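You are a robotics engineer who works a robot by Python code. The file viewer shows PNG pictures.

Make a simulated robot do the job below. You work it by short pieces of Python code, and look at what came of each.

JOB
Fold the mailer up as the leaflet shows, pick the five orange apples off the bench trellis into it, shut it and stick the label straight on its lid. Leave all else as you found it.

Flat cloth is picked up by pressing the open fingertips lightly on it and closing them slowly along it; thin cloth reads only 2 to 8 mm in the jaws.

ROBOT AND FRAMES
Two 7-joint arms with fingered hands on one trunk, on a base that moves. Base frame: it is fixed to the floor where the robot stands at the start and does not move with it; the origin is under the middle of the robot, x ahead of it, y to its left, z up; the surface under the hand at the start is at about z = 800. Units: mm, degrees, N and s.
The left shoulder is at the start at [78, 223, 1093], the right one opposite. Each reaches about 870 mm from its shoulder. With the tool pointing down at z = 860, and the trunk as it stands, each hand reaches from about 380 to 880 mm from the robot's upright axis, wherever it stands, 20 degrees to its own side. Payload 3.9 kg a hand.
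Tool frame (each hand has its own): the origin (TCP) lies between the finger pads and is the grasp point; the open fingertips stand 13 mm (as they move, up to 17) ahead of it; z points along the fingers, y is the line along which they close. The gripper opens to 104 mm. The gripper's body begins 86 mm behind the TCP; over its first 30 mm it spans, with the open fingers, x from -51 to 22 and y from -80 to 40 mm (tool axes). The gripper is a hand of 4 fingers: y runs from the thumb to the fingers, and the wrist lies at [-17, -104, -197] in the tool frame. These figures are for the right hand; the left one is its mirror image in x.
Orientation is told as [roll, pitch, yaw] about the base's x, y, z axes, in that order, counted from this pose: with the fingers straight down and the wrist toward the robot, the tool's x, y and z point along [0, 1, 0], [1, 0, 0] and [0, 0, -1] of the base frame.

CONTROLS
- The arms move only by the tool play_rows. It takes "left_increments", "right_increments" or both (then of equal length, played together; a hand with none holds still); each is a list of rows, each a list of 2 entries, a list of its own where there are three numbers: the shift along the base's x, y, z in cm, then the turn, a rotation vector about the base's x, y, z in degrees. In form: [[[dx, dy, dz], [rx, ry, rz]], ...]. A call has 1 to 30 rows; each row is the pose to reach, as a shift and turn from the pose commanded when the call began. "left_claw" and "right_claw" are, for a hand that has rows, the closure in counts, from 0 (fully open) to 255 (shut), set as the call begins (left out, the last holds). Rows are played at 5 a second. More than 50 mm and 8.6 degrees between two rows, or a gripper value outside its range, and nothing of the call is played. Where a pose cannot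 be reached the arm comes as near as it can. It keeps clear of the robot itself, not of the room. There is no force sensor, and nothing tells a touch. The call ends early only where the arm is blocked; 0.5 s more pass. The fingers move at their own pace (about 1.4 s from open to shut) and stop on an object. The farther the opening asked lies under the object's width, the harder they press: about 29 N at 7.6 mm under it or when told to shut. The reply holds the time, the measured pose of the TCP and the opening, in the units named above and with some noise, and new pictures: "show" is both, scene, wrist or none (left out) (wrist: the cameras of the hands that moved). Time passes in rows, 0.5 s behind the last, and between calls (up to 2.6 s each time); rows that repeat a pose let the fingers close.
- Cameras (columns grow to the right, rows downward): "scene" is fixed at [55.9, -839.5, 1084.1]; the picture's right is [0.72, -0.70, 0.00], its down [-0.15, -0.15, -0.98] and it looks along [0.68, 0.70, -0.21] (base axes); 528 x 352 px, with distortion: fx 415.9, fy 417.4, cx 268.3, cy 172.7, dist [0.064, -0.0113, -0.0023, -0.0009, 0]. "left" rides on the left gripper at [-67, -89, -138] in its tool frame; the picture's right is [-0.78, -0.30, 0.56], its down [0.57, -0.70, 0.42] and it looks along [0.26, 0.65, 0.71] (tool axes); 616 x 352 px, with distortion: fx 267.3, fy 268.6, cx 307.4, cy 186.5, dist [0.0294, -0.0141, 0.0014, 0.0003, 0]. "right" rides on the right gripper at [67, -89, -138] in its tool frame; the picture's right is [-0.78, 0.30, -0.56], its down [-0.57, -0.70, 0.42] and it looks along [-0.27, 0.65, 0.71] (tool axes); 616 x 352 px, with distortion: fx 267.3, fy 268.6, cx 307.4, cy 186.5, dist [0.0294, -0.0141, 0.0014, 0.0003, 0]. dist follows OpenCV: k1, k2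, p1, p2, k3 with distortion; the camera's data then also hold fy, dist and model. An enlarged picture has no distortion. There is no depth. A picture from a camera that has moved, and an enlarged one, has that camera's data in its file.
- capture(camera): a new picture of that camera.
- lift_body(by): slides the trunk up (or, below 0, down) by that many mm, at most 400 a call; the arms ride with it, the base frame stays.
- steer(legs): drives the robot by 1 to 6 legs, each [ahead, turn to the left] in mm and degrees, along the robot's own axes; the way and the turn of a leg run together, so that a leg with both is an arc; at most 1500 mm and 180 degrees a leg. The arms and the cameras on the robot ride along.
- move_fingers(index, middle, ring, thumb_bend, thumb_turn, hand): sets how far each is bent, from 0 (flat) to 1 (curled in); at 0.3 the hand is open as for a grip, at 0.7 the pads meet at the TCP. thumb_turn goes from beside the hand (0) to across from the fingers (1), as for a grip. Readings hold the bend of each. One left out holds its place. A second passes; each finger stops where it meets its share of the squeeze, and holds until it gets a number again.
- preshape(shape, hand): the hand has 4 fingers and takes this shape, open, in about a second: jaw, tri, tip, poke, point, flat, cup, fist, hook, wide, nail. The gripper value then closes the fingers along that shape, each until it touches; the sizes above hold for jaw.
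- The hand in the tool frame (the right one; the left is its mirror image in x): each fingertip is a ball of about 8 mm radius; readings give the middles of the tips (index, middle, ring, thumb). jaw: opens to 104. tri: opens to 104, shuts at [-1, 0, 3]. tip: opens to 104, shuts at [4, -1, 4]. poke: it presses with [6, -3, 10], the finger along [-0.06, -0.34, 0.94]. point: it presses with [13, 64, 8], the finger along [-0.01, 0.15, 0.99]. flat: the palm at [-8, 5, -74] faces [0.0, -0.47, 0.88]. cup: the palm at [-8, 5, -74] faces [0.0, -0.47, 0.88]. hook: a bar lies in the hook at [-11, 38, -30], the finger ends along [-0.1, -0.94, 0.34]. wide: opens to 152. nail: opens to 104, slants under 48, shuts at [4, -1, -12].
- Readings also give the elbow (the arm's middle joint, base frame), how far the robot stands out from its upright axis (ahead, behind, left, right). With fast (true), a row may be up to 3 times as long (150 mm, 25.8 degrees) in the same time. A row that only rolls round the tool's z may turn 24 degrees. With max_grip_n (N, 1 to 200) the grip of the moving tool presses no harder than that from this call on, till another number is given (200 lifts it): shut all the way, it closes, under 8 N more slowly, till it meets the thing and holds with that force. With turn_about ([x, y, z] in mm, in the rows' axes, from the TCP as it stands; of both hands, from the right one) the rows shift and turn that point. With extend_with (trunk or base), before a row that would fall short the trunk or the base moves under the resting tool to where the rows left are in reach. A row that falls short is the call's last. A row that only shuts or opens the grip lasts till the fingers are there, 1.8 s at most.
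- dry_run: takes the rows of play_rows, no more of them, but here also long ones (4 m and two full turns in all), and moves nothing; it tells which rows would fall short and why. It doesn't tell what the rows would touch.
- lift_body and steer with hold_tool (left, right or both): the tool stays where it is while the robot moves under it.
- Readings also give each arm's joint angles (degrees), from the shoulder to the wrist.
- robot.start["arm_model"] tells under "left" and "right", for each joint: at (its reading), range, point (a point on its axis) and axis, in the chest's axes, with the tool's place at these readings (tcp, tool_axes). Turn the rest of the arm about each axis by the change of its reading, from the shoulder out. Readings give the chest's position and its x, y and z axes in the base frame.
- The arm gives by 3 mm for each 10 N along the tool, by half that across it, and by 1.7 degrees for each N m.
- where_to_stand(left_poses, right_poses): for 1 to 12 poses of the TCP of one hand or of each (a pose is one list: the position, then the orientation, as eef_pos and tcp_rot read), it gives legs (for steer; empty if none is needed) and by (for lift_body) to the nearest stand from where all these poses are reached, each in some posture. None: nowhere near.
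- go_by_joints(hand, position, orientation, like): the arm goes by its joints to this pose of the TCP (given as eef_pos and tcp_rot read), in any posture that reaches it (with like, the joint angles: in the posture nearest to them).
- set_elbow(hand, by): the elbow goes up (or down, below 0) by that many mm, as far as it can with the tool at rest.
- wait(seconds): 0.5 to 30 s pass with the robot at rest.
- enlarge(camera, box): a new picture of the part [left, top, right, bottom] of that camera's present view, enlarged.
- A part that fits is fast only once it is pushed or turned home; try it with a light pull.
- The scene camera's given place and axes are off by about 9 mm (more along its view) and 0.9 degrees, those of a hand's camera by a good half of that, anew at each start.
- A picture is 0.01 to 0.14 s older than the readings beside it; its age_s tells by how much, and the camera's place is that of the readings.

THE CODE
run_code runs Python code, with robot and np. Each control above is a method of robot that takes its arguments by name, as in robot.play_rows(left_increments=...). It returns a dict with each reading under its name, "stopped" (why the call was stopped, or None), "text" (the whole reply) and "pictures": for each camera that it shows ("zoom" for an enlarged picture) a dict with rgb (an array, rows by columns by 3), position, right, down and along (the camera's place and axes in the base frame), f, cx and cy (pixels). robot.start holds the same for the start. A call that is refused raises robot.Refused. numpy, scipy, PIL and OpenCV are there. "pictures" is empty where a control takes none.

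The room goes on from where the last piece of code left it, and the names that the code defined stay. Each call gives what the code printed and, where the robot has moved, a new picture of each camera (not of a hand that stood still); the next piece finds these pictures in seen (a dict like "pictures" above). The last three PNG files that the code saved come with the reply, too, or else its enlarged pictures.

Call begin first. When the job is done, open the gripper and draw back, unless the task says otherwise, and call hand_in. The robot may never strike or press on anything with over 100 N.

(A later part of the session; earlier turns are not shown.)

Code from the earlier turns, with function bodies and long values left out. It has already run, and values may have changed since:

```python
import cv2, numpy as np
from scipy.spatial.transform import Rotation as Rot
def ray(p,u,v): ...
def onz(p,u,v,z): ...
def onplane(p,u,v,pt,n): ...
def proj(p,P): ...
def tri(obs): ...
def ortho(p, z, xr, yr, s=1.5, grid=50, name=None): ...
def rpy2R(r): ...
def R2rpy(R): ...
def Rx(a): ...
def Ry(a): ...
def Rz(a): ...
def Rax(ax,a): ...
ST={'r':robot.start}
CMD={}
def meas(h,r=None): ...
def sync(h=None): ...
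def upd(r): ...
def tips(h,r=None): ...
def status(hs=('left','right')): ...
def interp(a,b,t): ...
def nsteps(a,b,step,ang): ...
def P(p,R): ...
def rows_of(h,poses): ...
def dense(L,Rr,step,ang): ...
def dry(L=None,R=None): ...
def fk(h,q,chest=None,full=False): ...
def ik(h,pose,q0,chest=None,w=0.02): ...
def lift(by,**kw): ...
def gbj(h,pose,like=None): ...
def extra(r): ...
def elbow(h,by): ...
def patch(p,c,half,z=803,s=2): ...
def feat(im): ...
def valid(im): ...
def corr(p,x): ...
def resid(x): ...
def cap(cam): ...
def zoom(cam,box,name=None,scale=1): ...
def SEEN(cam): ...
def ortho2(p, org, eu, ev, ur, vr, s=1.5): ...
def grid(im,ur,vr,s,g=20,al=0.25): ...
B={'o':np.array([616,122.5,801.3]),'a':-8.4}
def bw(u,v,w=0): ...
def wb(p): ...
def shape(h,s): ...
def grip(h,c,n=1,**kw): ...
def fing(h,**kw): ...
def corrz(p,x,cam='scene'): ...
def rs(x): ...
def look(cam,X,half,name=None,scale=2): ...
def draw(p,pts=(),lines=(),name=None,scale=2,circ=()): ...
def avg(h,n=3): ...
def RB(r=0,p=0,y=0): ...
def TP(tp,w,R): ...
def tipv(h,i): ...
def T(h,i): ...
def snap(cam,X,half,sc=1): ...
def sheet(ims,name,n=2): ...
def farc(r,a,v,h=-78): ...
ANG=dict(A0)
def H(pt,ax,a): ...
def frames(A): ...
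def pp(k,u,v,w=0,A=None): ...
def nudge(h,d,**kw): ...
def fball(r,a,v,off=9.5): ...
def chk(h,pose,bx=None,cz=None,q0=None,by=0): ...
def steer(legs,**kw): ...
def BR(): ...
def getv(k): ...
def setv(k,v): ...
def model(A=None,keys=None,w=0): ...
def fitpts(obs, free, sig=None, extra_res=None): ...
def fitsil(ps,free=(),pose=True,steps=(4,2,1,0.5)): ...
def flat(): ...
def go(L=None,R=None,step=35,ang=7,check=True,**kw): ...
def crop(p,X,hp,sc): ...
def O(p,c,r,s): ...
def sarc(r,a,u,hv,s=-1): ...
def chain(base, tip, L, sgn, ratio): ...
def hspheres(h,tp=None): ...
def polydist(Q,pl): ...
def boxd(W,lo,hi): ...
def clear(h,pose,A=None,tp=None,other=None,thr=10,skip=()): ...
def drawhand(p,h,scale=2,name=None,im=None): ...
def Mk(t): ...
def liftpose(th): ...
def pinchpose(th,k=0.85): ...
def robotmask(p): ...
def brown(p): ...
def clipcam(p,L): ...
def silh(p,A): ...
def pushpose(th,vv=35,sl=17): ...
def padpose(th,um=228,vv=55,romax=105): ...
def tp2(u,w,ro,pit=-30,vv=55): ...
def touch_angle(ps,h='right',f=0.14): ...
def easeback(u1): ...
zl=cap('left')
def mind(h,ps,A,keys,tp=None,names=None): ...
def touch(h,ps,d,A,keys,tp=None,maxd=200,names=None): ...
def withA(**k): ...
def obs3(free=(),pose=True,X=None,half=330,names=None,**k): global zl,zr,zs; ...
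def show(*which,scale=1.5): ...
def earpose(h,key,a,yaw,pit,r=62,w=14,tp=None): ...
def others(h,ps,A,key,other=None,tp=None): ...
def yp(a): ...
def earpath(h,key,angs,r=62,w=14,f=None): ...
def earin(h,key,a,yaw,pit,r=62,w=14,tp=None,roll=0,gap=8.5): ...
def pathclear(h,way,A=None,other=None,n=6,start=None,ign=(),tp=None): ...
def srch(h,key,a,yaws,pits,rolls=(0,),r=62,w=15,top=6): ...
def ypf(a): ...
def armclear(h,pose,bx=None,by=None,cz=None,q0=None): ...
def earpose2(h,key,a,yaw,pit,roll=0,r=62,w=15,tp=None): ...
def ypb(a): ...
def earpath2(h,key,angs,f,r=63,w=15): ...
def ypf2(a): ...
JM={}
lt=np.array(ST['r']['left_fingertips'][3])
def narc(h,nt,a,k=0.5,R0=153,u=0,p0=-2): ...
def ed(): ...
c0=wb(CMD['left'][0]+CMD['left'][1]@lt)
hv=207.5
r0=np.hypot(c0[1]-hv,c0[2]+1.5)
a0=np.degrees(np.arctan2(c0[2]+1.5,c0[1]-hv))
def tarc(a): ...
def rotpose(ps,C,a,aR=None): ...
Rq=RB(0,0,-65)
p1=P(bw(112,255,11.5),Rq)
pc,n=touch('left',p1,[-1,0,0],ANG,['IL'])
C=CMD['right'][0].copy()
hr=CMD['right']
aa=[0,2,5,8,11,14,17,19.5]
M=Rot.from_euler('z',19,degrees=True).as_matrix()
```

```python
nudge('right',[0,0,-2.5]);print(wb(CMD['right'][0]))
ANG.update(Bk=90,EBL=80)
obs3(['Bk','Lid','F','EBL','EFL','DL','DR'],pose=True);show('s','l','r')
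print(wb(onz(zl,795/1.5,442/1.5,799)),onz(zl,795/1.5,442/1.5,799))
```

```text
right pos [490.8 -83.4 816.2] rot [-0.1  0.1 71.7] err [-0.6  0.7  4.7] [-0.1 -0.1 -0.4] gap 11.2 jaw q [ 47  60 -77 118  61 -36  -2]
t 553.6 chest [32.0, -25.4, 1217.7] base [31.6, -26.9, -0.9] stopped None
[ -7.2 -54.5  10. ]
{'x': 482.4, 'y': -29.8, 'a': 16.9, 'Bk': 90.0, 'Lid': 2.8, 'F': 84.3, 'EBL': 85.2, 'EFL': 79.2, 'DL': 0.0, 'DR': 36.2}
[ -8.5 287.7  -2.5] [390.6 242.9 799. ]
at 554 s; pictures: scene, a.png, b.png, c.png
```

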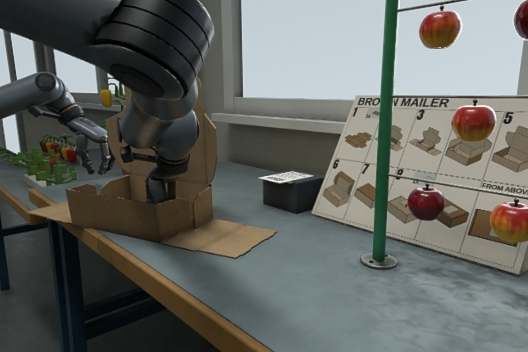

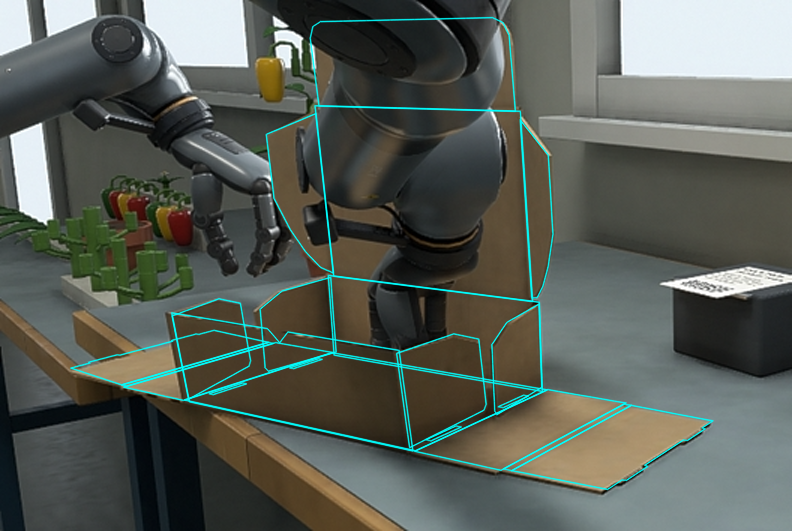

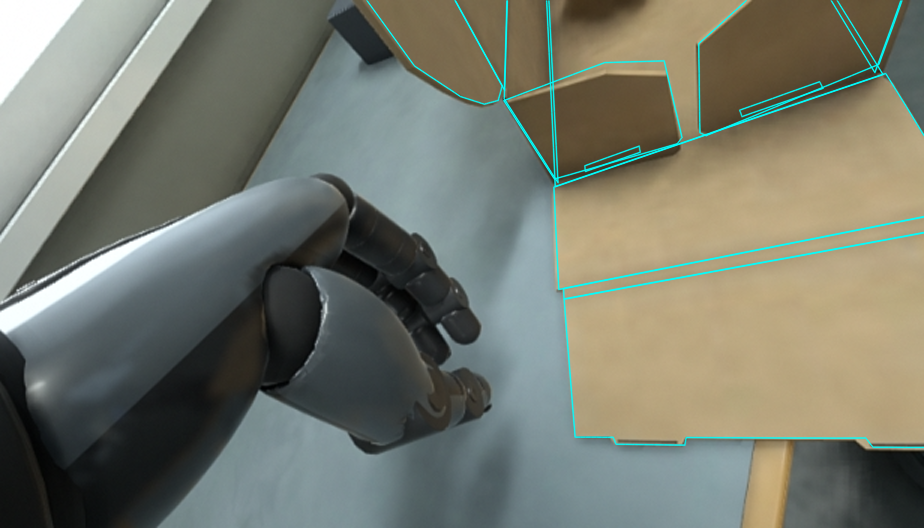

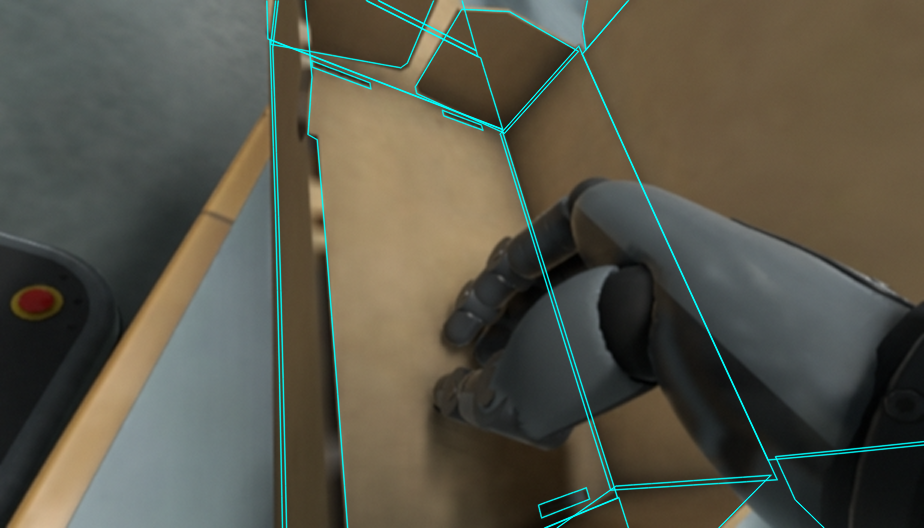

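```python
ANG.update(Bk=91.5,Lid=1.5,EBL=83)
Rp=RB(0,-45,-35)
p0=P(bw(20,80,185),Rp)
pc,n=touch('left',p0,[1,0,0],ANG,['Lid','DL']);print(wb(pc[0]),n)
A2=withA(Bk=78,Lid=-6)
p2,n=touch('left',p0,[1,0,0],A2,['Lid','DL']);print(wb(p2[0]),n)
print(clear('left',pc,other=CMD['right'],thr=25),clear('left',p2,A2,other=CMD['right'],thr=25))
w0=[P(bw(60,290,150),RB(0,-20,-55)),P(bw(10,220,185),Rp),p0,pc]
pathclear('left',w0,other=CMD['right'])
go(L=w0,step=30)
go(L=p2,step=10)
ANG.update(Bk=78,Lid=-6);obs3(['Bk','Lid'],pose=False)
upd(robot.wait(seconds=3))
go(L=p0,step=15)
ANG.update(Bk=85,Lid=0)
for t_ in (1,10,20):
    upd(robot.wait(seconds=t_));obs3(['Bk','Lid'],pose=False)
show('s','r')
```

```text
[ 30.5  80.  185. ] ring
[ 99.  80. 185.] ringtip
{'Lid:index': 23, 'Lid:middle': 11, 'Lid:middletip': 13, 'Lid:ring': 0, 'Lid:ringtip': 3, 'Tk:middle': 16, 'Tk:ring': 5, 'Tk:ringtip': 21, 'DL:ring': 10, 'DL:ringtip': 12} {'Lid:index': 23, 'Lid:indextip': 20, 'Lid:middle': 12, 'Lid:middletip': 8, 'Lid:ring': 2, 'Lid:ringtip': 0, 'Tk:middle': 20, 'Tk:ring': 9, 'Tk:ringtip': 17, 'DL:ring': 11, 'DL:ringtip': 9}
  -> [ 60. 290. 150.] {}
  -> [ 10. 220. 185.] {}
  -> [ 20.  80. 185.] {'Lid:ring': 10}
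  -> [ 30.  80. 185.] {'Lid:ring': 0, 'Lid:ringtip': 3, 'Tk:ring': 5, 'DL:ring': 10, 'Lid:middle': 11, 'DL:ringtip': 12}
left pos [486.9  57.2 985.3] rot [  0.2 -44.9 -18.2] err [-1.4  1.6 -1.2] [0.2 0.1 0. ] gap 11.2 jaw q [-22  30 -36 136 -42 -29  52]
t 558.3 chest [32.2, -24.7, 1218.3] base [31.6, -26.9, -0.9] stopped None
left pos [552.2  76.8 986.4] rot [  0.1 -44.9 -18.2] err [-1.7  1.3 -0.1] [ 0.1  0.1 -0. ] gap 11.2 jaw q [-11  33 -31 129 -30 -30  51]
t 560.2 chest [32.1, -25.4, 1218.3] base [31.6, -26.9, -0.9] stopped None
{'Bk': 76.5, 'Lid': -2.2}
left pos [476.8  52.5 986.8] rot [  0.3 -44.9 -18.4] err [-1.4 -0.   0.3] [ 0.2  0.  -0.1] gap 11.2 jaw q [-25  29 -37 138 -43 -29  51]
t 564.8 chest [31.8, -25.8, 1217.2] base [31.7, -26.9, -0.9] stopped None
{'Bk': 85.0, 'Lid': -0.8}
{'Bk': 85.0, 'Lid': -0.8}
{'Bk': 85.0, 'Lid': -0.8}
at 596 s; pictures: scene, left, a.png, b.png
```

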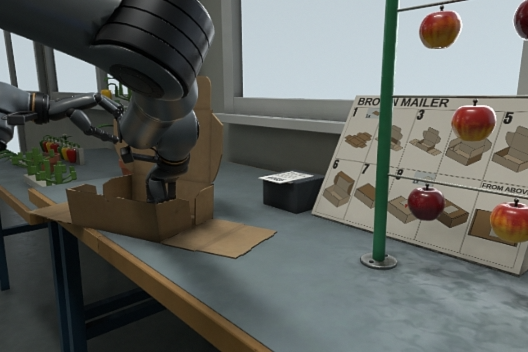

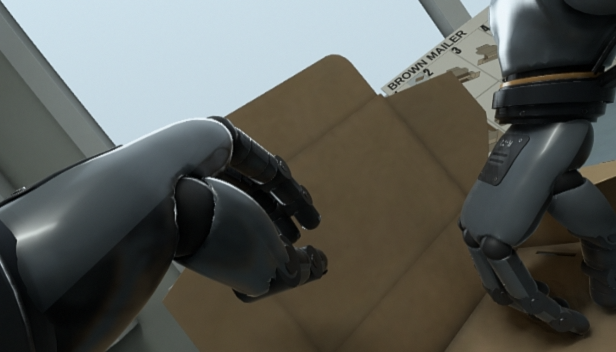

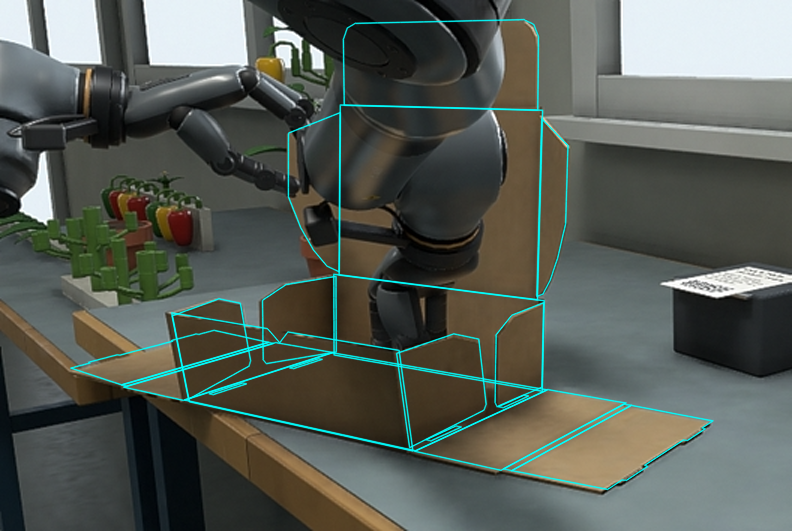

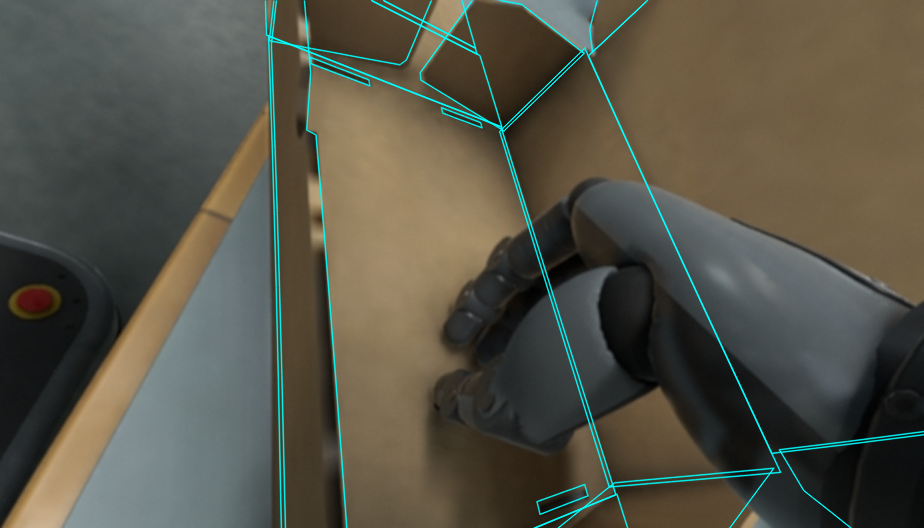

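```python
go(L=[P(bw(0,220,185),RB(0,-35,-55)),P(bw(-60,380,110),RB(0,-25,-85))],step=35)
shape('left','flat')
upd(robot.wait(seconds=1.5));tpl=np.array(ST['r']['left_fingertips']);print(tpl)
ml=tpl[1]
def tabledist(h,ps,tp=None):
    C,r,nm=hspheres(h,tp);W=C@ps[1].T+ps[0]
    dx=(379+0.054*W[:,1]-W[:,0]);dz=W[:,2]-799
    d=np.where((dx>0)&(dz>0),np.hypot(dx,dz),np.maximum(dx,dz))-r
    return round(float(d.min())),nm[d.argmin()]
Rf=RB(0,-25,-90)
def fl(a,r,u,pit=-25,off=11.5,h='left',tip=None):
    s=1 if h=='left' else -1;ar=np.radians(a)
    X=bw(u,s*(126+r*np.cos(ar)+(off-1.5)*np.sin(ar)),-1.5+r*np.sin(ar)-(off-1.5)*np.cos(ar))
    return TP(ml if tip is None else tip,X,RB(0,pit,-s*90))
way=[TP(ml,bw(-68,320,40),Rf),TP(ml,bw(-68,320,-35),Rf),TP(ml,bw(-68,255,-35),Rf)]
for w_ in way: print(tabledist('left',w_),{k:v for k,v in clear('left',w_,thr=15).items() if 'table' not in k},chk('left',w_))
for a,u in [(-6,-68),(0,-68),(8,-68),(15,-65),(25,-45),(40,-15),(60,-8),(80,-8),(90,-8)]:
    ps_=fl(a,128,u);print(a,tabledist('left',ps_),{k:v for k,v in clear('left',ps_,withA(SL=max(a,0),TL=0,IL=0),other=CMD['right'],thr=10).items() if 'table' not in k})
```

```text
left pos [312.  317.7 913.9] rot [  0.  -25.2 -68.3] err [-2.5  1.4  2.4] [-0.2 -0.1 -0.2] gap 11.2 jaw q [-55  61  20 109 -44  67  71]
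t 598.5 chest [31.9, -25.3, 1217.7] base [31.6, -26.9, -0.9] stopped None
left flat [[-16.0, 91.3, -19.2], [11.1, 100.9, -13.7], [38.0, 94.8, -20.9], [-44.9, 53.5, -45.0]] [0.03, 0.04, 0.02, 0.73, 0.06] 0.0
[[-15.4  93.  -21.4]
 [ 11.1 106.1 -19.6]
 [ 39.2  96.5 -23.6]
 [-41.5  56.4 -46.8]]
(54, 'ringtip') {} q [-40.  55.   1.  87. -51.  73.  56.] e 0 0 elbow [ -29.  423. 1088.] wrist [253. 512. 913.]
(37, 'ringtip') {} q [-30.  48.  -5.  72. -56.  76.  49.] e 0 0 elbow [  -2.  404. 1041.] wrist [253. 512. 838.]
(15, 'ringtip') {'IL:ring': 12} q [-30.  45.  -8.  80. -59.  68.  54.] e 0 0 elbow [  -6.  393. 1032.] wrist [271. 450. 838.]
-6 (14, 'ringtip') {'IL:index': 9, 'IL:middle': 5, 'IL:middletip': 10, 'IL:ring': -2, 'IL:ringtip': 6}
0 (15, 'ringtip') {'IL:index': 8, 'IL:indextip': 9, 'IL:middle': -8, 'IL:middletip': -3, 'IL:ring': -10, 'IL:ringtip': -7}
8 (16, 'ringtip') {'IL:index': 8, 'IL:middle': -4, 'IL:middletip': -1, 'IL:ring': -9, 'IL:ringtip': -4}
15 (23, 'ringtip') {'IL:index': 6, 'IL:indextip': 9, 'IL:middle': 0, 'IL:middletip': 0, 'IL:ring': -5, 'IL:ringtip': -1}
25 (37, 'ringtip') {'IL:index': 2, 'IL:indextip': 5, 'IL:middle': 4, 'IL:middletip': 0, 'IL:ring': 0, 'IL:ringtip': 3}
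40 (65, 'indextip') {'IL:index': 9, 'IL:middletip': 0, 'IL:ring': 8, 'IL:ringtip': 7}
60 (94, 'indextip') {'IL:middletip': 0, 'IL:ringtip': 9}
80 (113, 'indextip') {'IL:middletip': 0}
90 (117, 'indextip') {'IL:middletip': 0}
at 601 s; pictures: scene, left
```

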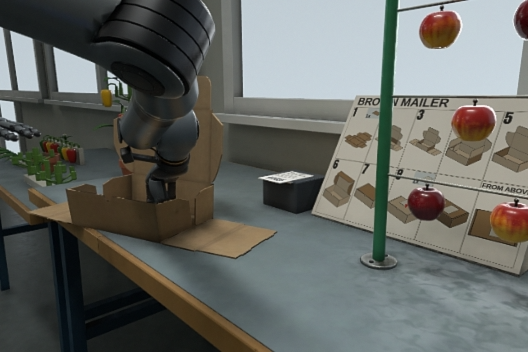

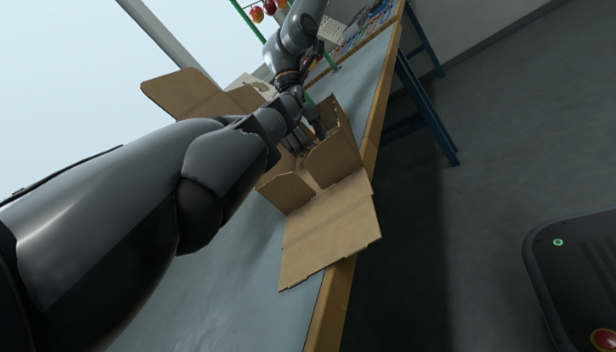

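```python
print([j['range'] for j in robot.start['arm_model']['left']['joints']] if 'joints' in robot.start['arm_model']['left'] else robot.start['arm_model']['left'])
tests=[way[1],way[2],fl(40,128,-15),fl(90,128,-8),P(bw(-15,160,120),RB(0,-35,-90)),P(bw(-15,100,80),RB(0,-20,-90)),P(bw(-15,122,25),RB(0,0,-90))]
for t_ in tests:
    print(chk('left',t_,q0=ST['r']['left_joint angles']),'\n     ',chk('left',t_,q0=[-10,30,10,110,85,-90,-70]))
```

```text
{'at': [22.93, 41.32, 8.84, 135.05, 44.12, -115.0, 29.77], 'range': [[-66.0, 170.0], [-23.0, 147.0], [-147.0, 147.0], [2.0, 144.0], [-164.0, 164.0], [-115.0, 115.0], [-172.0, 172.0]], 'point': [[69.8, 153.4, 0.1], [77.8, 222.5, 1.7], [108.7, 277.9, -57.5], [207.1, 407.3, -181.7], [274.0, 371.8, -97.8], [385.0, 320.9, 108.5], [418.2, 320.9, 64.6]], 'axis': [[0.0, -0.9553, -0.2956], [0.9209, -0.1152, 0.3724], [-0.3557, -0.639, 0.682], [0.299, -0.7692, -0.5647], [-0.3738, 0.4501, -0.811], [-0.3965, -0.868, -0.299], [-0.6019, -0.0001, 0.7986]], 'slides': [False, False, False, False, False, False, False], 'tcp': [489.5, 304.1, -88.0], 'tool_axes': [[0.0, 1.0, 0.0001], [1.0, 0.0, 0.0001], [0.0001, 0.0001, -1.0]]}
q [-30.  48.  -5.  72. -56.  76.  49.] e 0 0 elbow [  -2.  404. 1041.] wrist [253. 512. 838.] 
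      q [ -27.   25.   23.   93.   94.  -94. -105.] e 0 0 elbow [ -9. 324. 981.] wrist [252. 512. 838.]
q [-30.  45.  -8.  80. -59.  68.  54.] e 0 0 elbow [  -6.  393. 1032.] wrist [271. 450. 838.] 
      q [ -29.   21.   17.  102.   91.  -87. -100.] e 0 0 elbow [-19. 304. 975.] wrist [271. 450. 838.]
q [-30.  56.  -4.  96. -55.  65.  70.] e 0 0 elbow [  10.  431. 1071.] wrist [329. 442. 946.] 
      q [-25.  24.  21. 116.  93. -91. -81.] e 0 0 elbow [ -0. 320. 975.] wrist [329. 442. 946.]
q [-23.  58.  -8. 109. -62.  55.  87.] e 0 0 elbow [  38.  437. 1067.] wrist [363. 354. 999.] 
      q [-22.  22.  12. 129.  86. -84. -65.] e 0 0 elbow [ 15. 310. 964.] wrist [363. 354. 999.]
q [-18.  53. -10. 113. -59.  52.  91.] e 0 0 elbow [  56.  425. 1044.] wrist [ 380.  314. 1023.] 
      q [-19.  19.   9. 133.  89. -81. -59.] e 0 0 elbow [ 35. 292. 951.] wrist [ 380.  313. 1023.]
q [ -5.  44. -16. 112. -92.  56. 117.] e 0 0 elbow [ 109.  391. 1002.] wrist [ 407.  225. 1030.] 
      q [-12.  18.  -9. 132.  62. -79. -48.] e 0 0 elbow [ 71. 280. 941.] wrist [ 407.  225. 1030.]
q [  -1.   38.  -16.  111. -116.   71.  129.] e 0 0 elbow [129. 367. 984.] wrist [ 418.  187. 1023.] 
      q [ -8.  20. -19. 128.  43. -85. -41.] e 0 0 elbow [ 91. 287. 942.] wrist [ 418.  187. 1023.]
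at 601 s; pictures: none, as the robot has not moved
```

```python
go(L=way,step=25)
i1=draw(cap('left'),scale=1)
go(L=[fl(a,128,u) for a,u in [(-6,-68),(0,-68),(8,-68),(15,-65),(25,-48),(33,-30),(42,-15)]],step=12)
ANG.update(SL=40,TL=1.5,IL=1.5)
obs3(['SL','TL'],pose=False);show('s','l','r')
```

```text
left pos [304.5 274.3 703.5] rot [ -0.2 -24.8 -72.7] err [-2.5 -0.9 -0.4] [0.1 0.2 0.3] gap 0.0 flat q [-30  49 -12  81 -55  65  53]
t 603.8 chest [32.0, -25.6, 1217.4] base [31.7, -26.9, -0.9] stopped None
left pos [362.7 266.2 815.3] rot [  0.1 -24.8 -73.2] err [-2.9  1.6 -0.3] [ 0.2 -0.  -0.1] gap 0.0 flat q [-30  58  -5  97 -53  63  70]
t 607.3 chest [32.1, -25.4, 1217.2] base [31.6, -26.9, -0.9] stopped None
{'SL': 37.8, 'TL': 7.5}
at 607 s; pictures: scene, left, a.png, b.png, c.png
```

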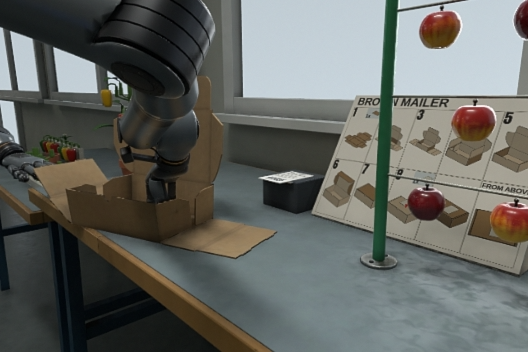

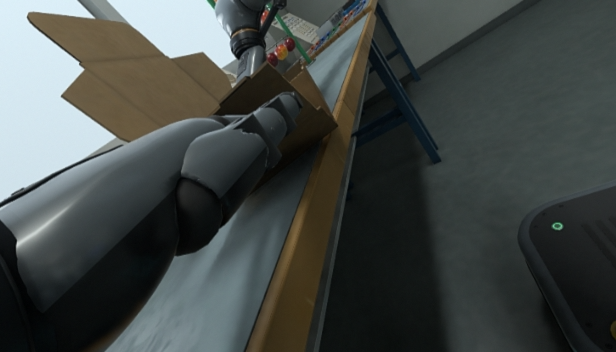

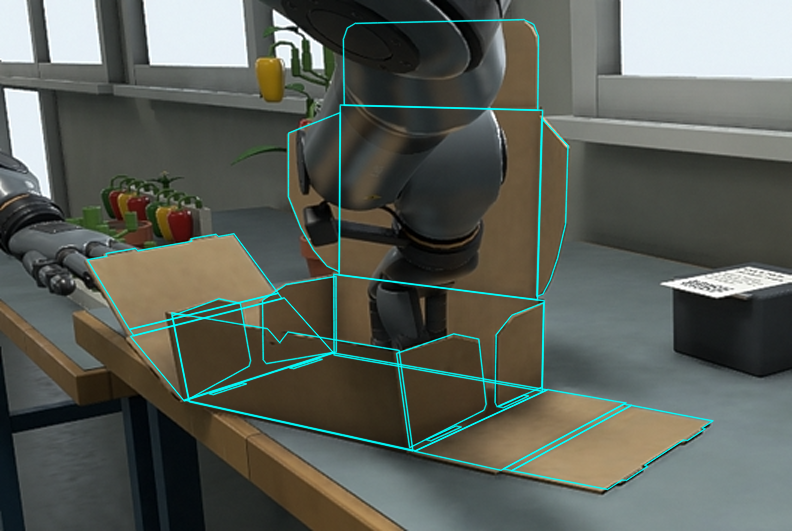

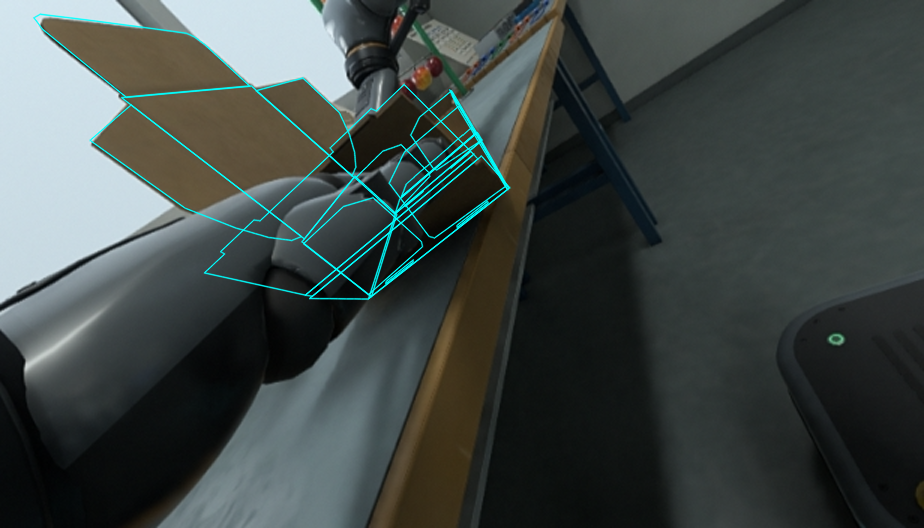

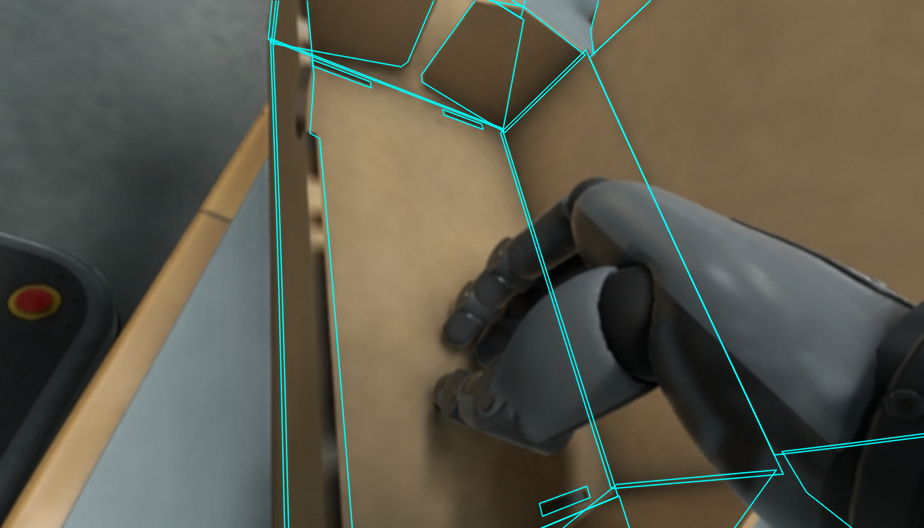

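```python
go(L=[fl(a,128,-10) for a in (50,58,66,74,82,88,93)],step=12)
ANG.update(SL=88,TL=6,IL=6,EBL=88,EFL=88)
obs3(['SL','TL','Bk','F'],pose=True,X=bw(0,60,90),half=250);show('s','l','r')
```

```text
left pos [397.6 174.8 866.2] rot [  0.  -25.  -73.2] err [-1.4  3.   0.5] [-0.   0.  -0.1] gap 0.0 flat q [-23  62 -10 110 -58  51  86]
t 610.4 chest [30.5, -26.2, 1218.3] base [31.6, -26.9, -0.9] stopped None
{'x': 481.4, 'y': -30.8, 'a': 16.9, 'SL': 85.0, 'TL': 6.8, 'Bk': 85.0, 'F': 85.0}
at 610 s; pictures: scene, left, a.png, b.png, c.png
```

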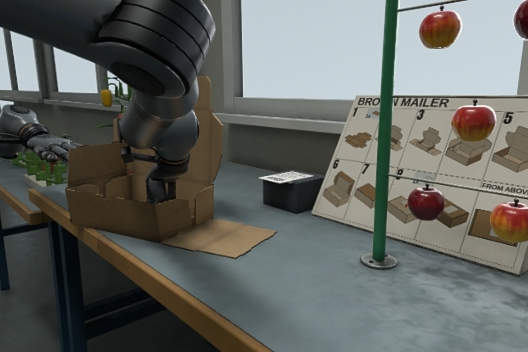

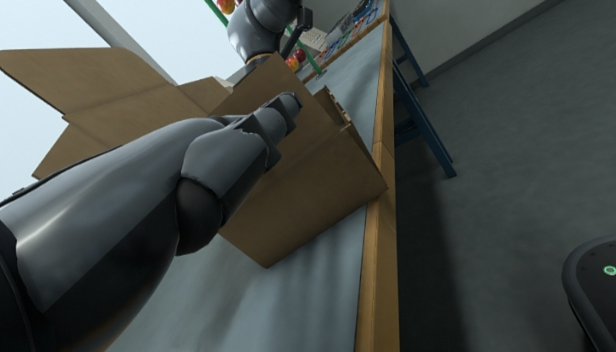

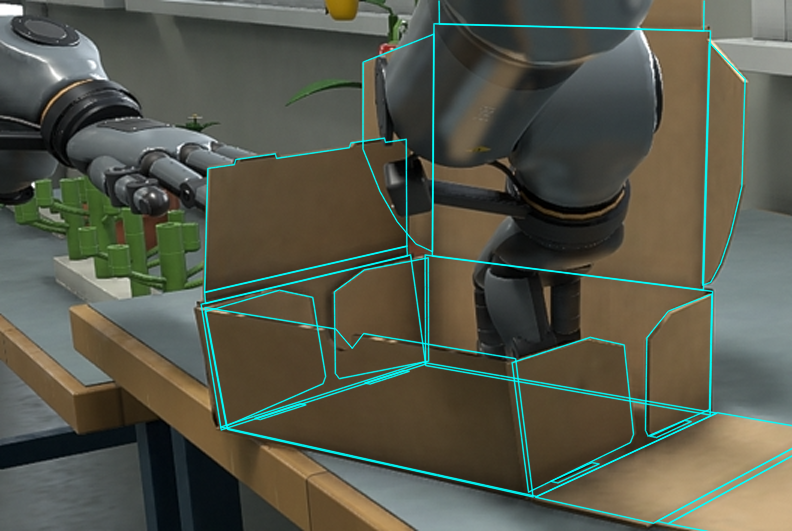

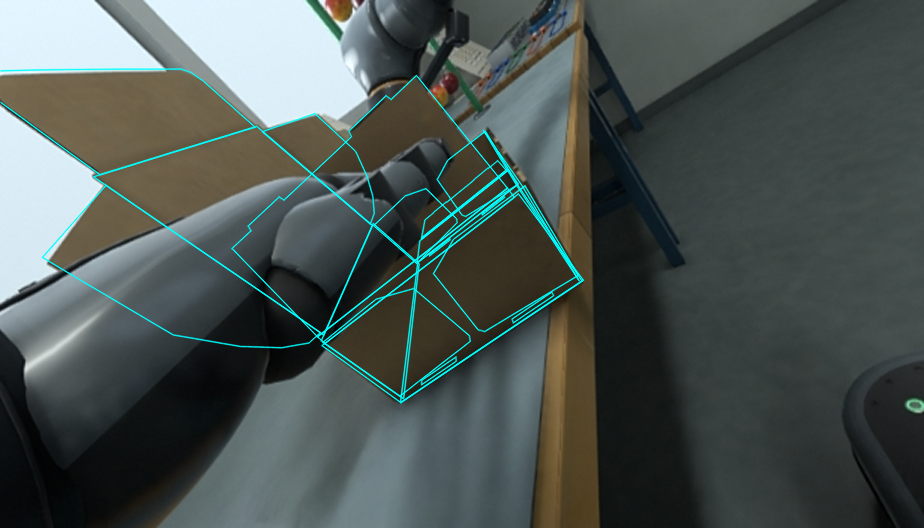

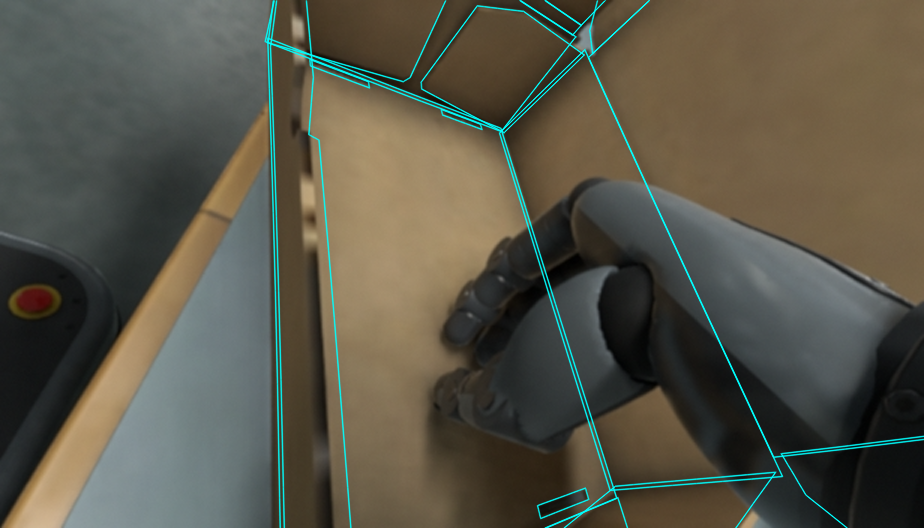

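```python
def iw(h,S,th,r,u,R,tip,off=11.5):
    k='L' if h=='left' else 'R';s=1 if h=='left' else -1
    A=withA(**{'S'+k:S,'T'+k:th/2,'I'+k:th/2})
    return TP(tip,bw(*pp('I'+k,u,s*(211+r),-off,A)),R),A
seq=[(90,15,48,-25),(91,28,54,-22),(91,42,58,-18),(91,56,58,-12),(91,70,58,-5)]
way=[]
for S_,th,r_,pit in seq:
    ps_,A=iw('left',S_,th,r_,-10,RB(0,pit,-90),ml);way.append(ps_)
    print(th,wb(ps_[0]+ps_[1]@ml).round(),clear('left',ps_,A,other=CMD['right'],thr=15))
go(L=way,step=10)
ANG.update(SL=91,TL=35,IL=35,EBL=90,EFL=90)
obs3(['SL','TL','IL','Bk','F'],pose=True,X=bw(0,60,90),half=250);show('s','l','r')
```

```text
15 [-10. 122. 132.] {'IL:indextip': 11, 'IL:middletip': 0, 'IL:ringtip': 10}
28 [-10. 105. 135.] {'IL:indextip': 10, 'IL:middletip': 0, 'IL:ringtip': 9}
42 [-10.  90. 132.] {'IL:indextip': 8, 'IL:middletip': 0, 'IL:ringtip': 8}
56 [-10.  78. 123.] {'IL:indextip': 6, 'IL:middletip': 0, 'IL:ringtip': 7}
70 [-10.  69. 110.] {'IL:indextip': 5, 'IL:middletip': 0, 'IL:ringtip': 6}
left pos [408.2 128.9 883.8] rot [  0.2  -5.1 -73.1] err [-2.7  0.4  0.6] [-0.  -0.2  0. ] gap 0.0 flat q [  1  75 -26 120 -82  45 126]
t 612.3 chest [30.5, -26.5, 1218.1] base [31.6, -26.9, -1.0] stopped None
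{'x': 480.9, 'y': -29.8, 'a': 17.0, 'SL': 90.2, 'TL': 32.8, 'IL': 34.2, 'Bk': 85.0, 'F': 84.3}
at 612 s; pictures: scene, left, a.png, b.png, c.png
```

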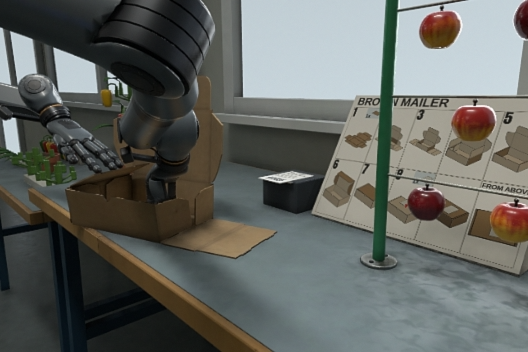

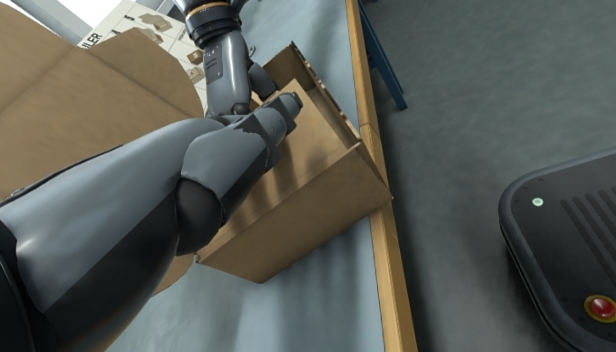

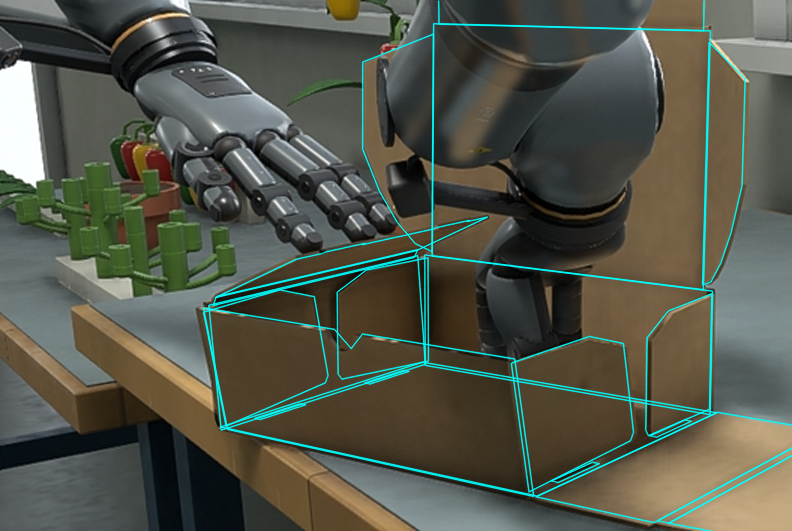

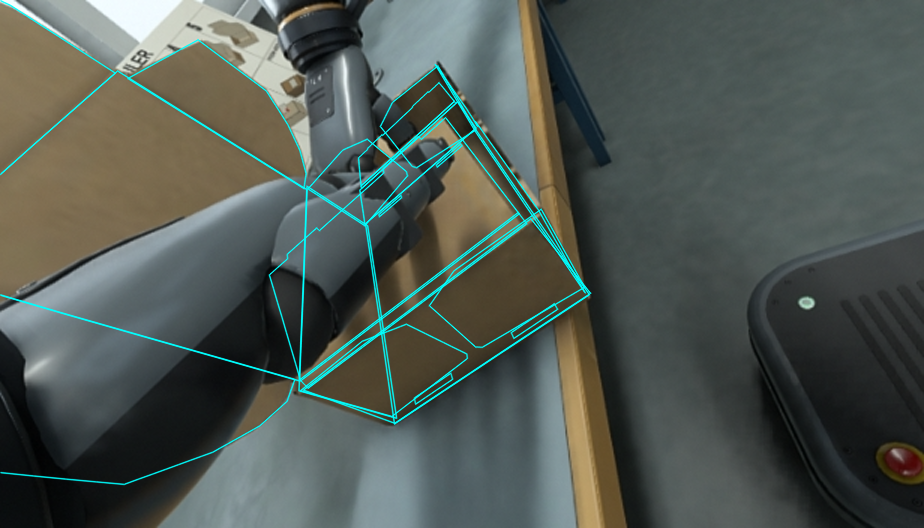

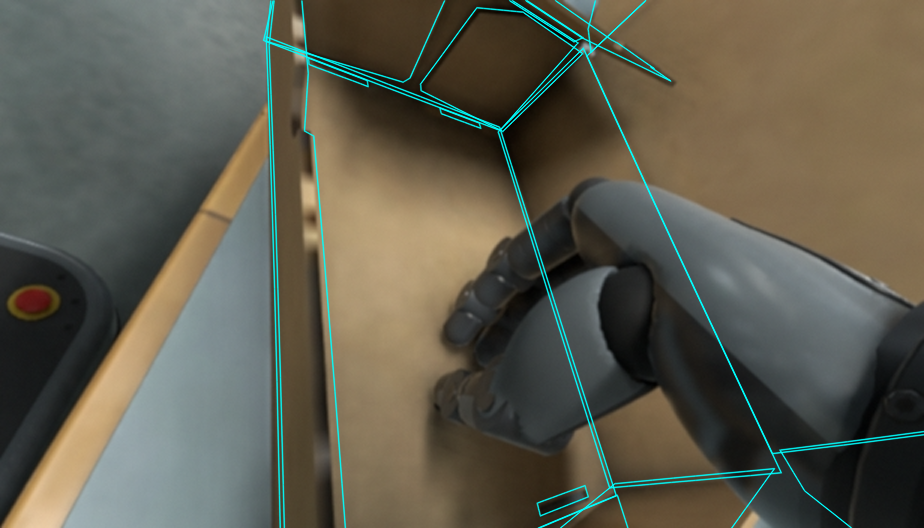

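```python
back=[iw('left',S_,th,r_,-10,RB(0,pit,-90),ml,off=14)[0] for S_,th,r_,pit in [(90,50,58,-12),(82,38,58,-20),(68,30,58,-25),(52,22,58,-25),(38,18,58,-25)]]
go(L=back,step=20)
nudge('left',[-10,50,30],quiet=True)
ANG.update(SL=55,TL=10,IL=10,EBL=84,EFL=80)
obs3(['SL','TL','IL','Bk','F','EBL','EFL'],pose=True,X=bw(0,60,90),half=250);show('s','l','r')
```

```text
left pos [364.  274.3 834.1] rot [ -0.1 -25.2 -72.9] err [-2.   1.6  2.5] [-0.2  0.   0. ] gap 0.0 flat q [-32  62  -3  99 -49  62  70]
t 615.1 chest [30.5, -26.2, 1218.1] base [31.6, -26.9, -0.9] stopped None
{'x': 480.9, 'y': -29.3, 'a': 16.9, 'SL': 61.8, 'TL': 14.5, 'IL': 9.2, 'Bk': 85.0, 'F': 86.5, 'EBL': 87.8, 'EFL': 80.0}
at 616 s; pictures: scene, left, a.png, b.png, c.png
```

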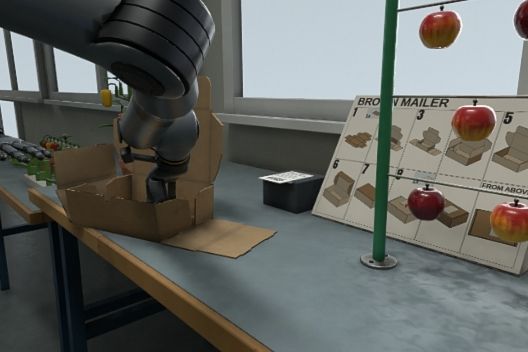

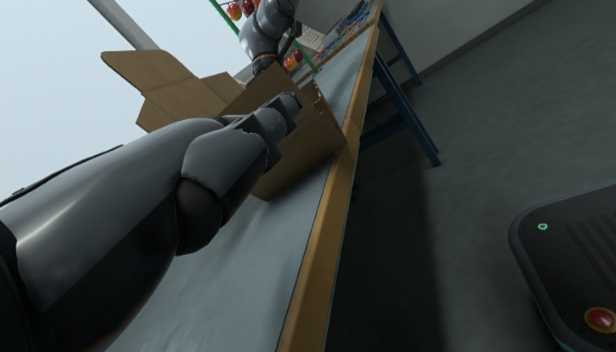

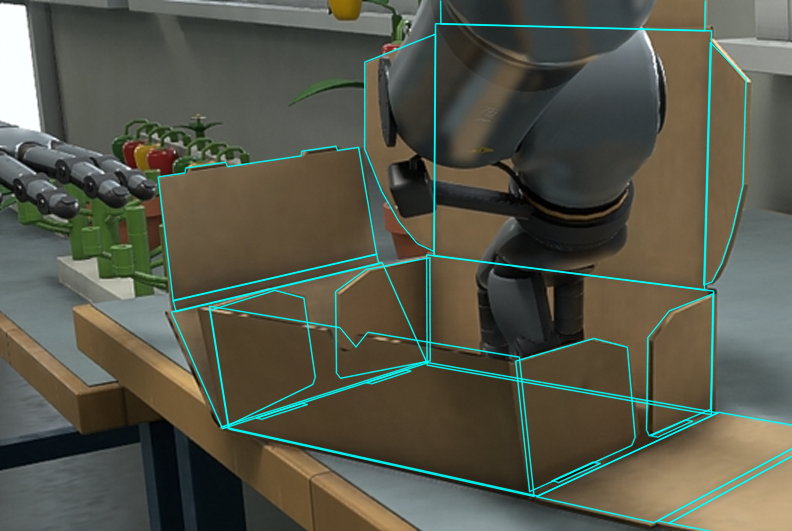

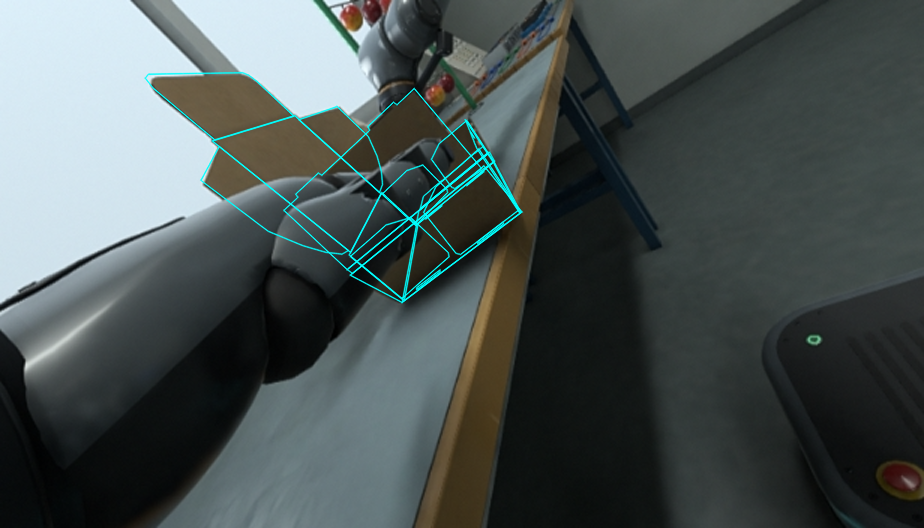

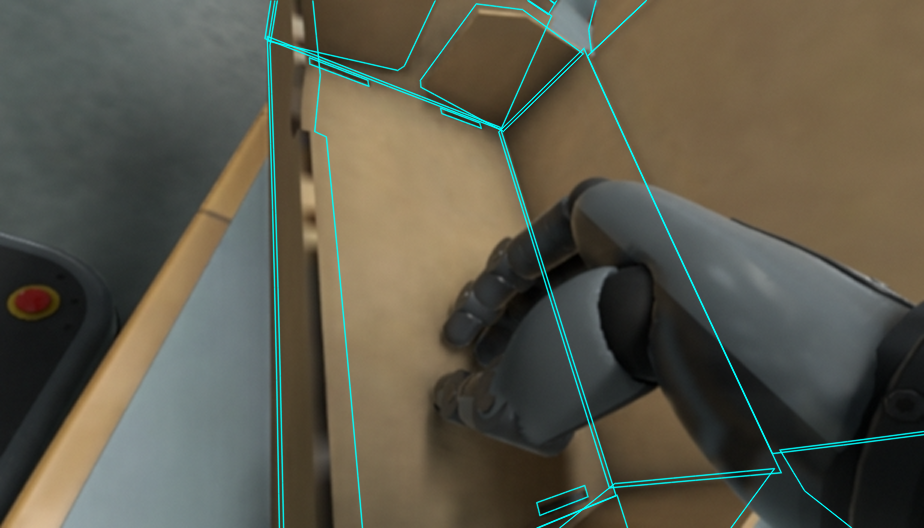

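```python
ANG.update(F=83,TL=12,IL=12,EBL=85)
go(L=P(bw(-20,300,110),RB(0,-30,-90)),quiet=True)
shape('left','jaw');grip('left',100,2);upd(robot.wait(seconds=1));grip('left',100,1)
cs=sorted(JM)
def jtips(c,h='left'):
    t=np.array([[np.interp(c,cs,[JM[k][i][j] for k in cs]) for j in range(3)] for i in range(4)])
    if h=='right': t[:,0]*=-1
    return t
Dc=[ (JM[k][:3,1].mean()-JM[k][3,1]) for k in cs];print(np.round(Dc,1))
def claw_of(D): return int(round(np.interp(-D,[-d for d in Dc],cs)))
def rollpose(h,S,th,r,wt,u=-12,gap=1.5,off=11):
    k='L' if h=='left' else 'R';s=1 if h=='left' else -1
    A=withA(**{'S'+k:S,'T'+k:th/2,'I'+k:th/2})
    Fp=pp('I'+k,u,s*(211+r),-off,A);Tp=pp('S'+k,u,s*(126+wt),-11-gap,A)
    dv=abs(Tp[1]-Fp[1]);dw=Fp[2]-Tp[2];D=np.hypot(dv,dw);pit=-np.degrees(np.arctan2(dw,dv))
    c=claw_of(D);R=RB(0,pit,-s*90)
    return TP([0,D/2,3.5],bw(*Fp),R),c,A,D,pit
tp100=jtips(100);tipm=np.array([0,tp100[:2,1].mean(),4])
wayA=[]
for S_,th,r_,pit,off in [(62,24,55,-38,30),(62,24,55,-38,11),(75,26,56,-38,11),(88,30,57,-38,11),(90.5,45,58,-36,11),(90.5,60,58,-33,11),(90.5,75,58,-30,11)]:
    ps_,A=iw('left',S_,th,r_,-12,RB(0,pit,-90),tipm,off);wayA.append(ps_)
    print(S_,th,wb(ps_[0]).round(),clear('left',ps_,A,other=CMD['right'],thr=10))
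for th,wt in [(90,58),(100,55),(110,52),(120,48),(130,43),(140,38),(150,33),(160,28),(170,25),(180,24)]:
    ps_,c,A,D,pit=rollpose('left',90.5,th,56,wt)
    print(th,c,round(D),round(pit),wb(ps_[0]).round(),{k:v for k,v in clear('left',ps_,A,tp=jtips(c),other=CMD['right'],thr=8).items() if 'E' not in k[0]})
```

```text
left jaw [[-11.2, 60.9, 1.5], [11.2, 63.6, 3.7], [35.2, 62.8, -1.6], [-7.9, -51.9, 4.0]] [0.31, 0.28, 0.28, 0.35, 0.93] 94.9
left 100 [[-9.4, 38.6, 4.4], [11.3, 40.1, 4.5], [32.9, 38.7, -0.7], [0.0, -40.4, 3.4]] [0.46, 0.46, 0.46, 0.45, 0.99] 64.2 {}
left 100 [[-9.4, 38.6, 4.4], [11.3, 40.1, 4.5], [32.9, 38.7, -0.7], [0.0, -40.4, 3.4]] [0.46, 0.45, 0.46, 0.45, 0.99] 64.3 {}
[119.3  96.3  79.2  68.   56.   43.5  27.7   7.9]
62 24 [-12. 230. 106.] {}
62 24 [-12. 211. 108.] {'IL:index': -1, 'IL:indextip': -1, 'IL:middle': -3, 'IL:middletip': -2, 'IL:ring': 0, 'IL:ringtip': 1}
75 26 [-12. 178. 117.] {'IL:index': 4, 'IL:indextip': -1, 'IL:middle': 3, 'IL:middletip': -2, 'IL:ring': 6, 'IL:ringtip': 3}
88 30 [-12. 142. 117.] {'IL:index': 10, 'IL:indextip': -1, 'IL:middle': 9, 'IL:middletip': -2, 'IL:ringtip': 4}
90.5 45 [-12. 121. 111.] {'IL:indextip': -1, 'IL:middletip': -1, 'IL:ringtip': 4}
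90.5 60 [-12. 111. 102.] {'EFL:thumbtip': 1, 'SL:thumbtip': 7, 'TL:thumbtip': 7, 'IL:indextip': -1, 'IL:middletip': -1, 'IL:ringtip': 4}
90.5 75 [-12. 103.  90.] {'EFL:thumbtip': -8, 'SL:thumbtip': 1, 'TL:thumbtip': 6, 'IL:indextip': -1, 'IL:middletip': -1, 'IL:ringtip': 4}
90 99 80 -25 [-12. 102.  77.] {'SL:thumbtip': 2, 'IL:indextip': -2, 'IL:middletip': -1, 'IL:ringtip': 2}
100 103 78 -20 [-12. 101.  70.] {'SL:thumbtip': 2, 'IL:indextip': -2, 'IL:middletip': -1, 'IL:ringtip': 2}
110 111 75 -15 [-12. 101.  64.] {'SL:thumbtip': 2, 'IL:indextip': -2, 'IL:middletip': -1, 'IL:ringtip': 1}
120 120 72 -11 [-12. 102.  57.] {'SL:thumbtip': 2, 'IL:indextip': -2, 'IL:middletip': -1, 'IL:ringtip': 1}
130 133 67 -7 [-12. 104.  49.] {'SL:thumbtip': 2, 'IL:indextip': -2, 'IL:middletip': -1, 'IL:ringtip': 0}
140 147 61 -5 [-12. 107.  43.] {'SL:thumbtip': 2, 'IL:indextip': -2, 'IL:middletip': -1, 'IL:ringtip': 0}
150 165 54 -3 [-12. 110.  36.] {'SL:thumbtip': 2, 'IL:indextip': -2, 'IL:middletip': -1, 'IL:ringtip': 0}
160 184 46 -2 [-12. 114.  31.] {'SL:thumbtip': 2, 'IL:indextip': -2, 'IL:middletip': -1, 'IL:ringtip': 0}
170 204 37 0 [-12. 118.  27.] {'SL:thumbtip': 1, 'IL:indextip': -1, 'IL:middletip': -1, 'IL:ringtip': 0}
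180 225 28 5 [-12. 123.  25.] {'SL:indextip': 6, 'SL:middletip': 7, 'SL:thumbtip': 1, 'IL:indextip': -1, 'IL:middletip': 0, 'IL:ringtip': 1, 'IL:thumbtip': 8}
at 621 s; pictures: scene, left
```

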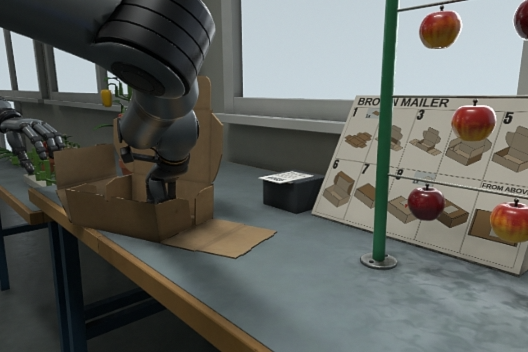

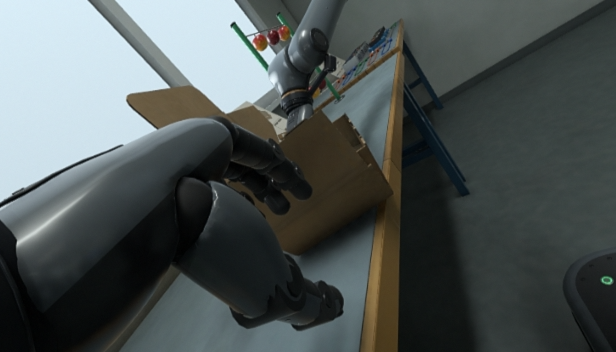

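```python
wayA[-1]=iw('left',90.5,75,56,-12,RB(0,-29,-90),tipm,11)[0]
go(L=wayA+[rollpose('left',90.5,90,56,58)[0],rollpose('left',90.5,100,56,55)[0]],step=10)
ANG.update(SL=90,TL=50,IL=50,EBL=89,EFL=89)
obs3(['SL','TL','IL','Bk'],pose=False,X=bw(0,80,60),half=170);show('s','l','r')
print(ST['r']['left_fingertips'])
```

```text
left pos [438.7  64.4 873.8] rot [  0.3 -19.9 -73. ] err [-1.3  0.6  2.2] [ 0.  -0.3  0.2] gap 65.1 jaw q [  5  65 -36 112 -72  35 112]
t 627.1 chest [31.8, -27.3, 1217.6] base [31.7, -26.9, -0.9] stopped None
{'SL': 89.2, 'TL': 69.5, 'IL': 17.8, 'Bk': 85.0}
[[-9.4, 38.6, 4.4], [11.3, 40.1, 4.5], [32.9, 38.7, -0.7], [0.0, -40.4, 3.4]]
at 627 s; pictures: scene, left, a.png, b.png, c.png
```

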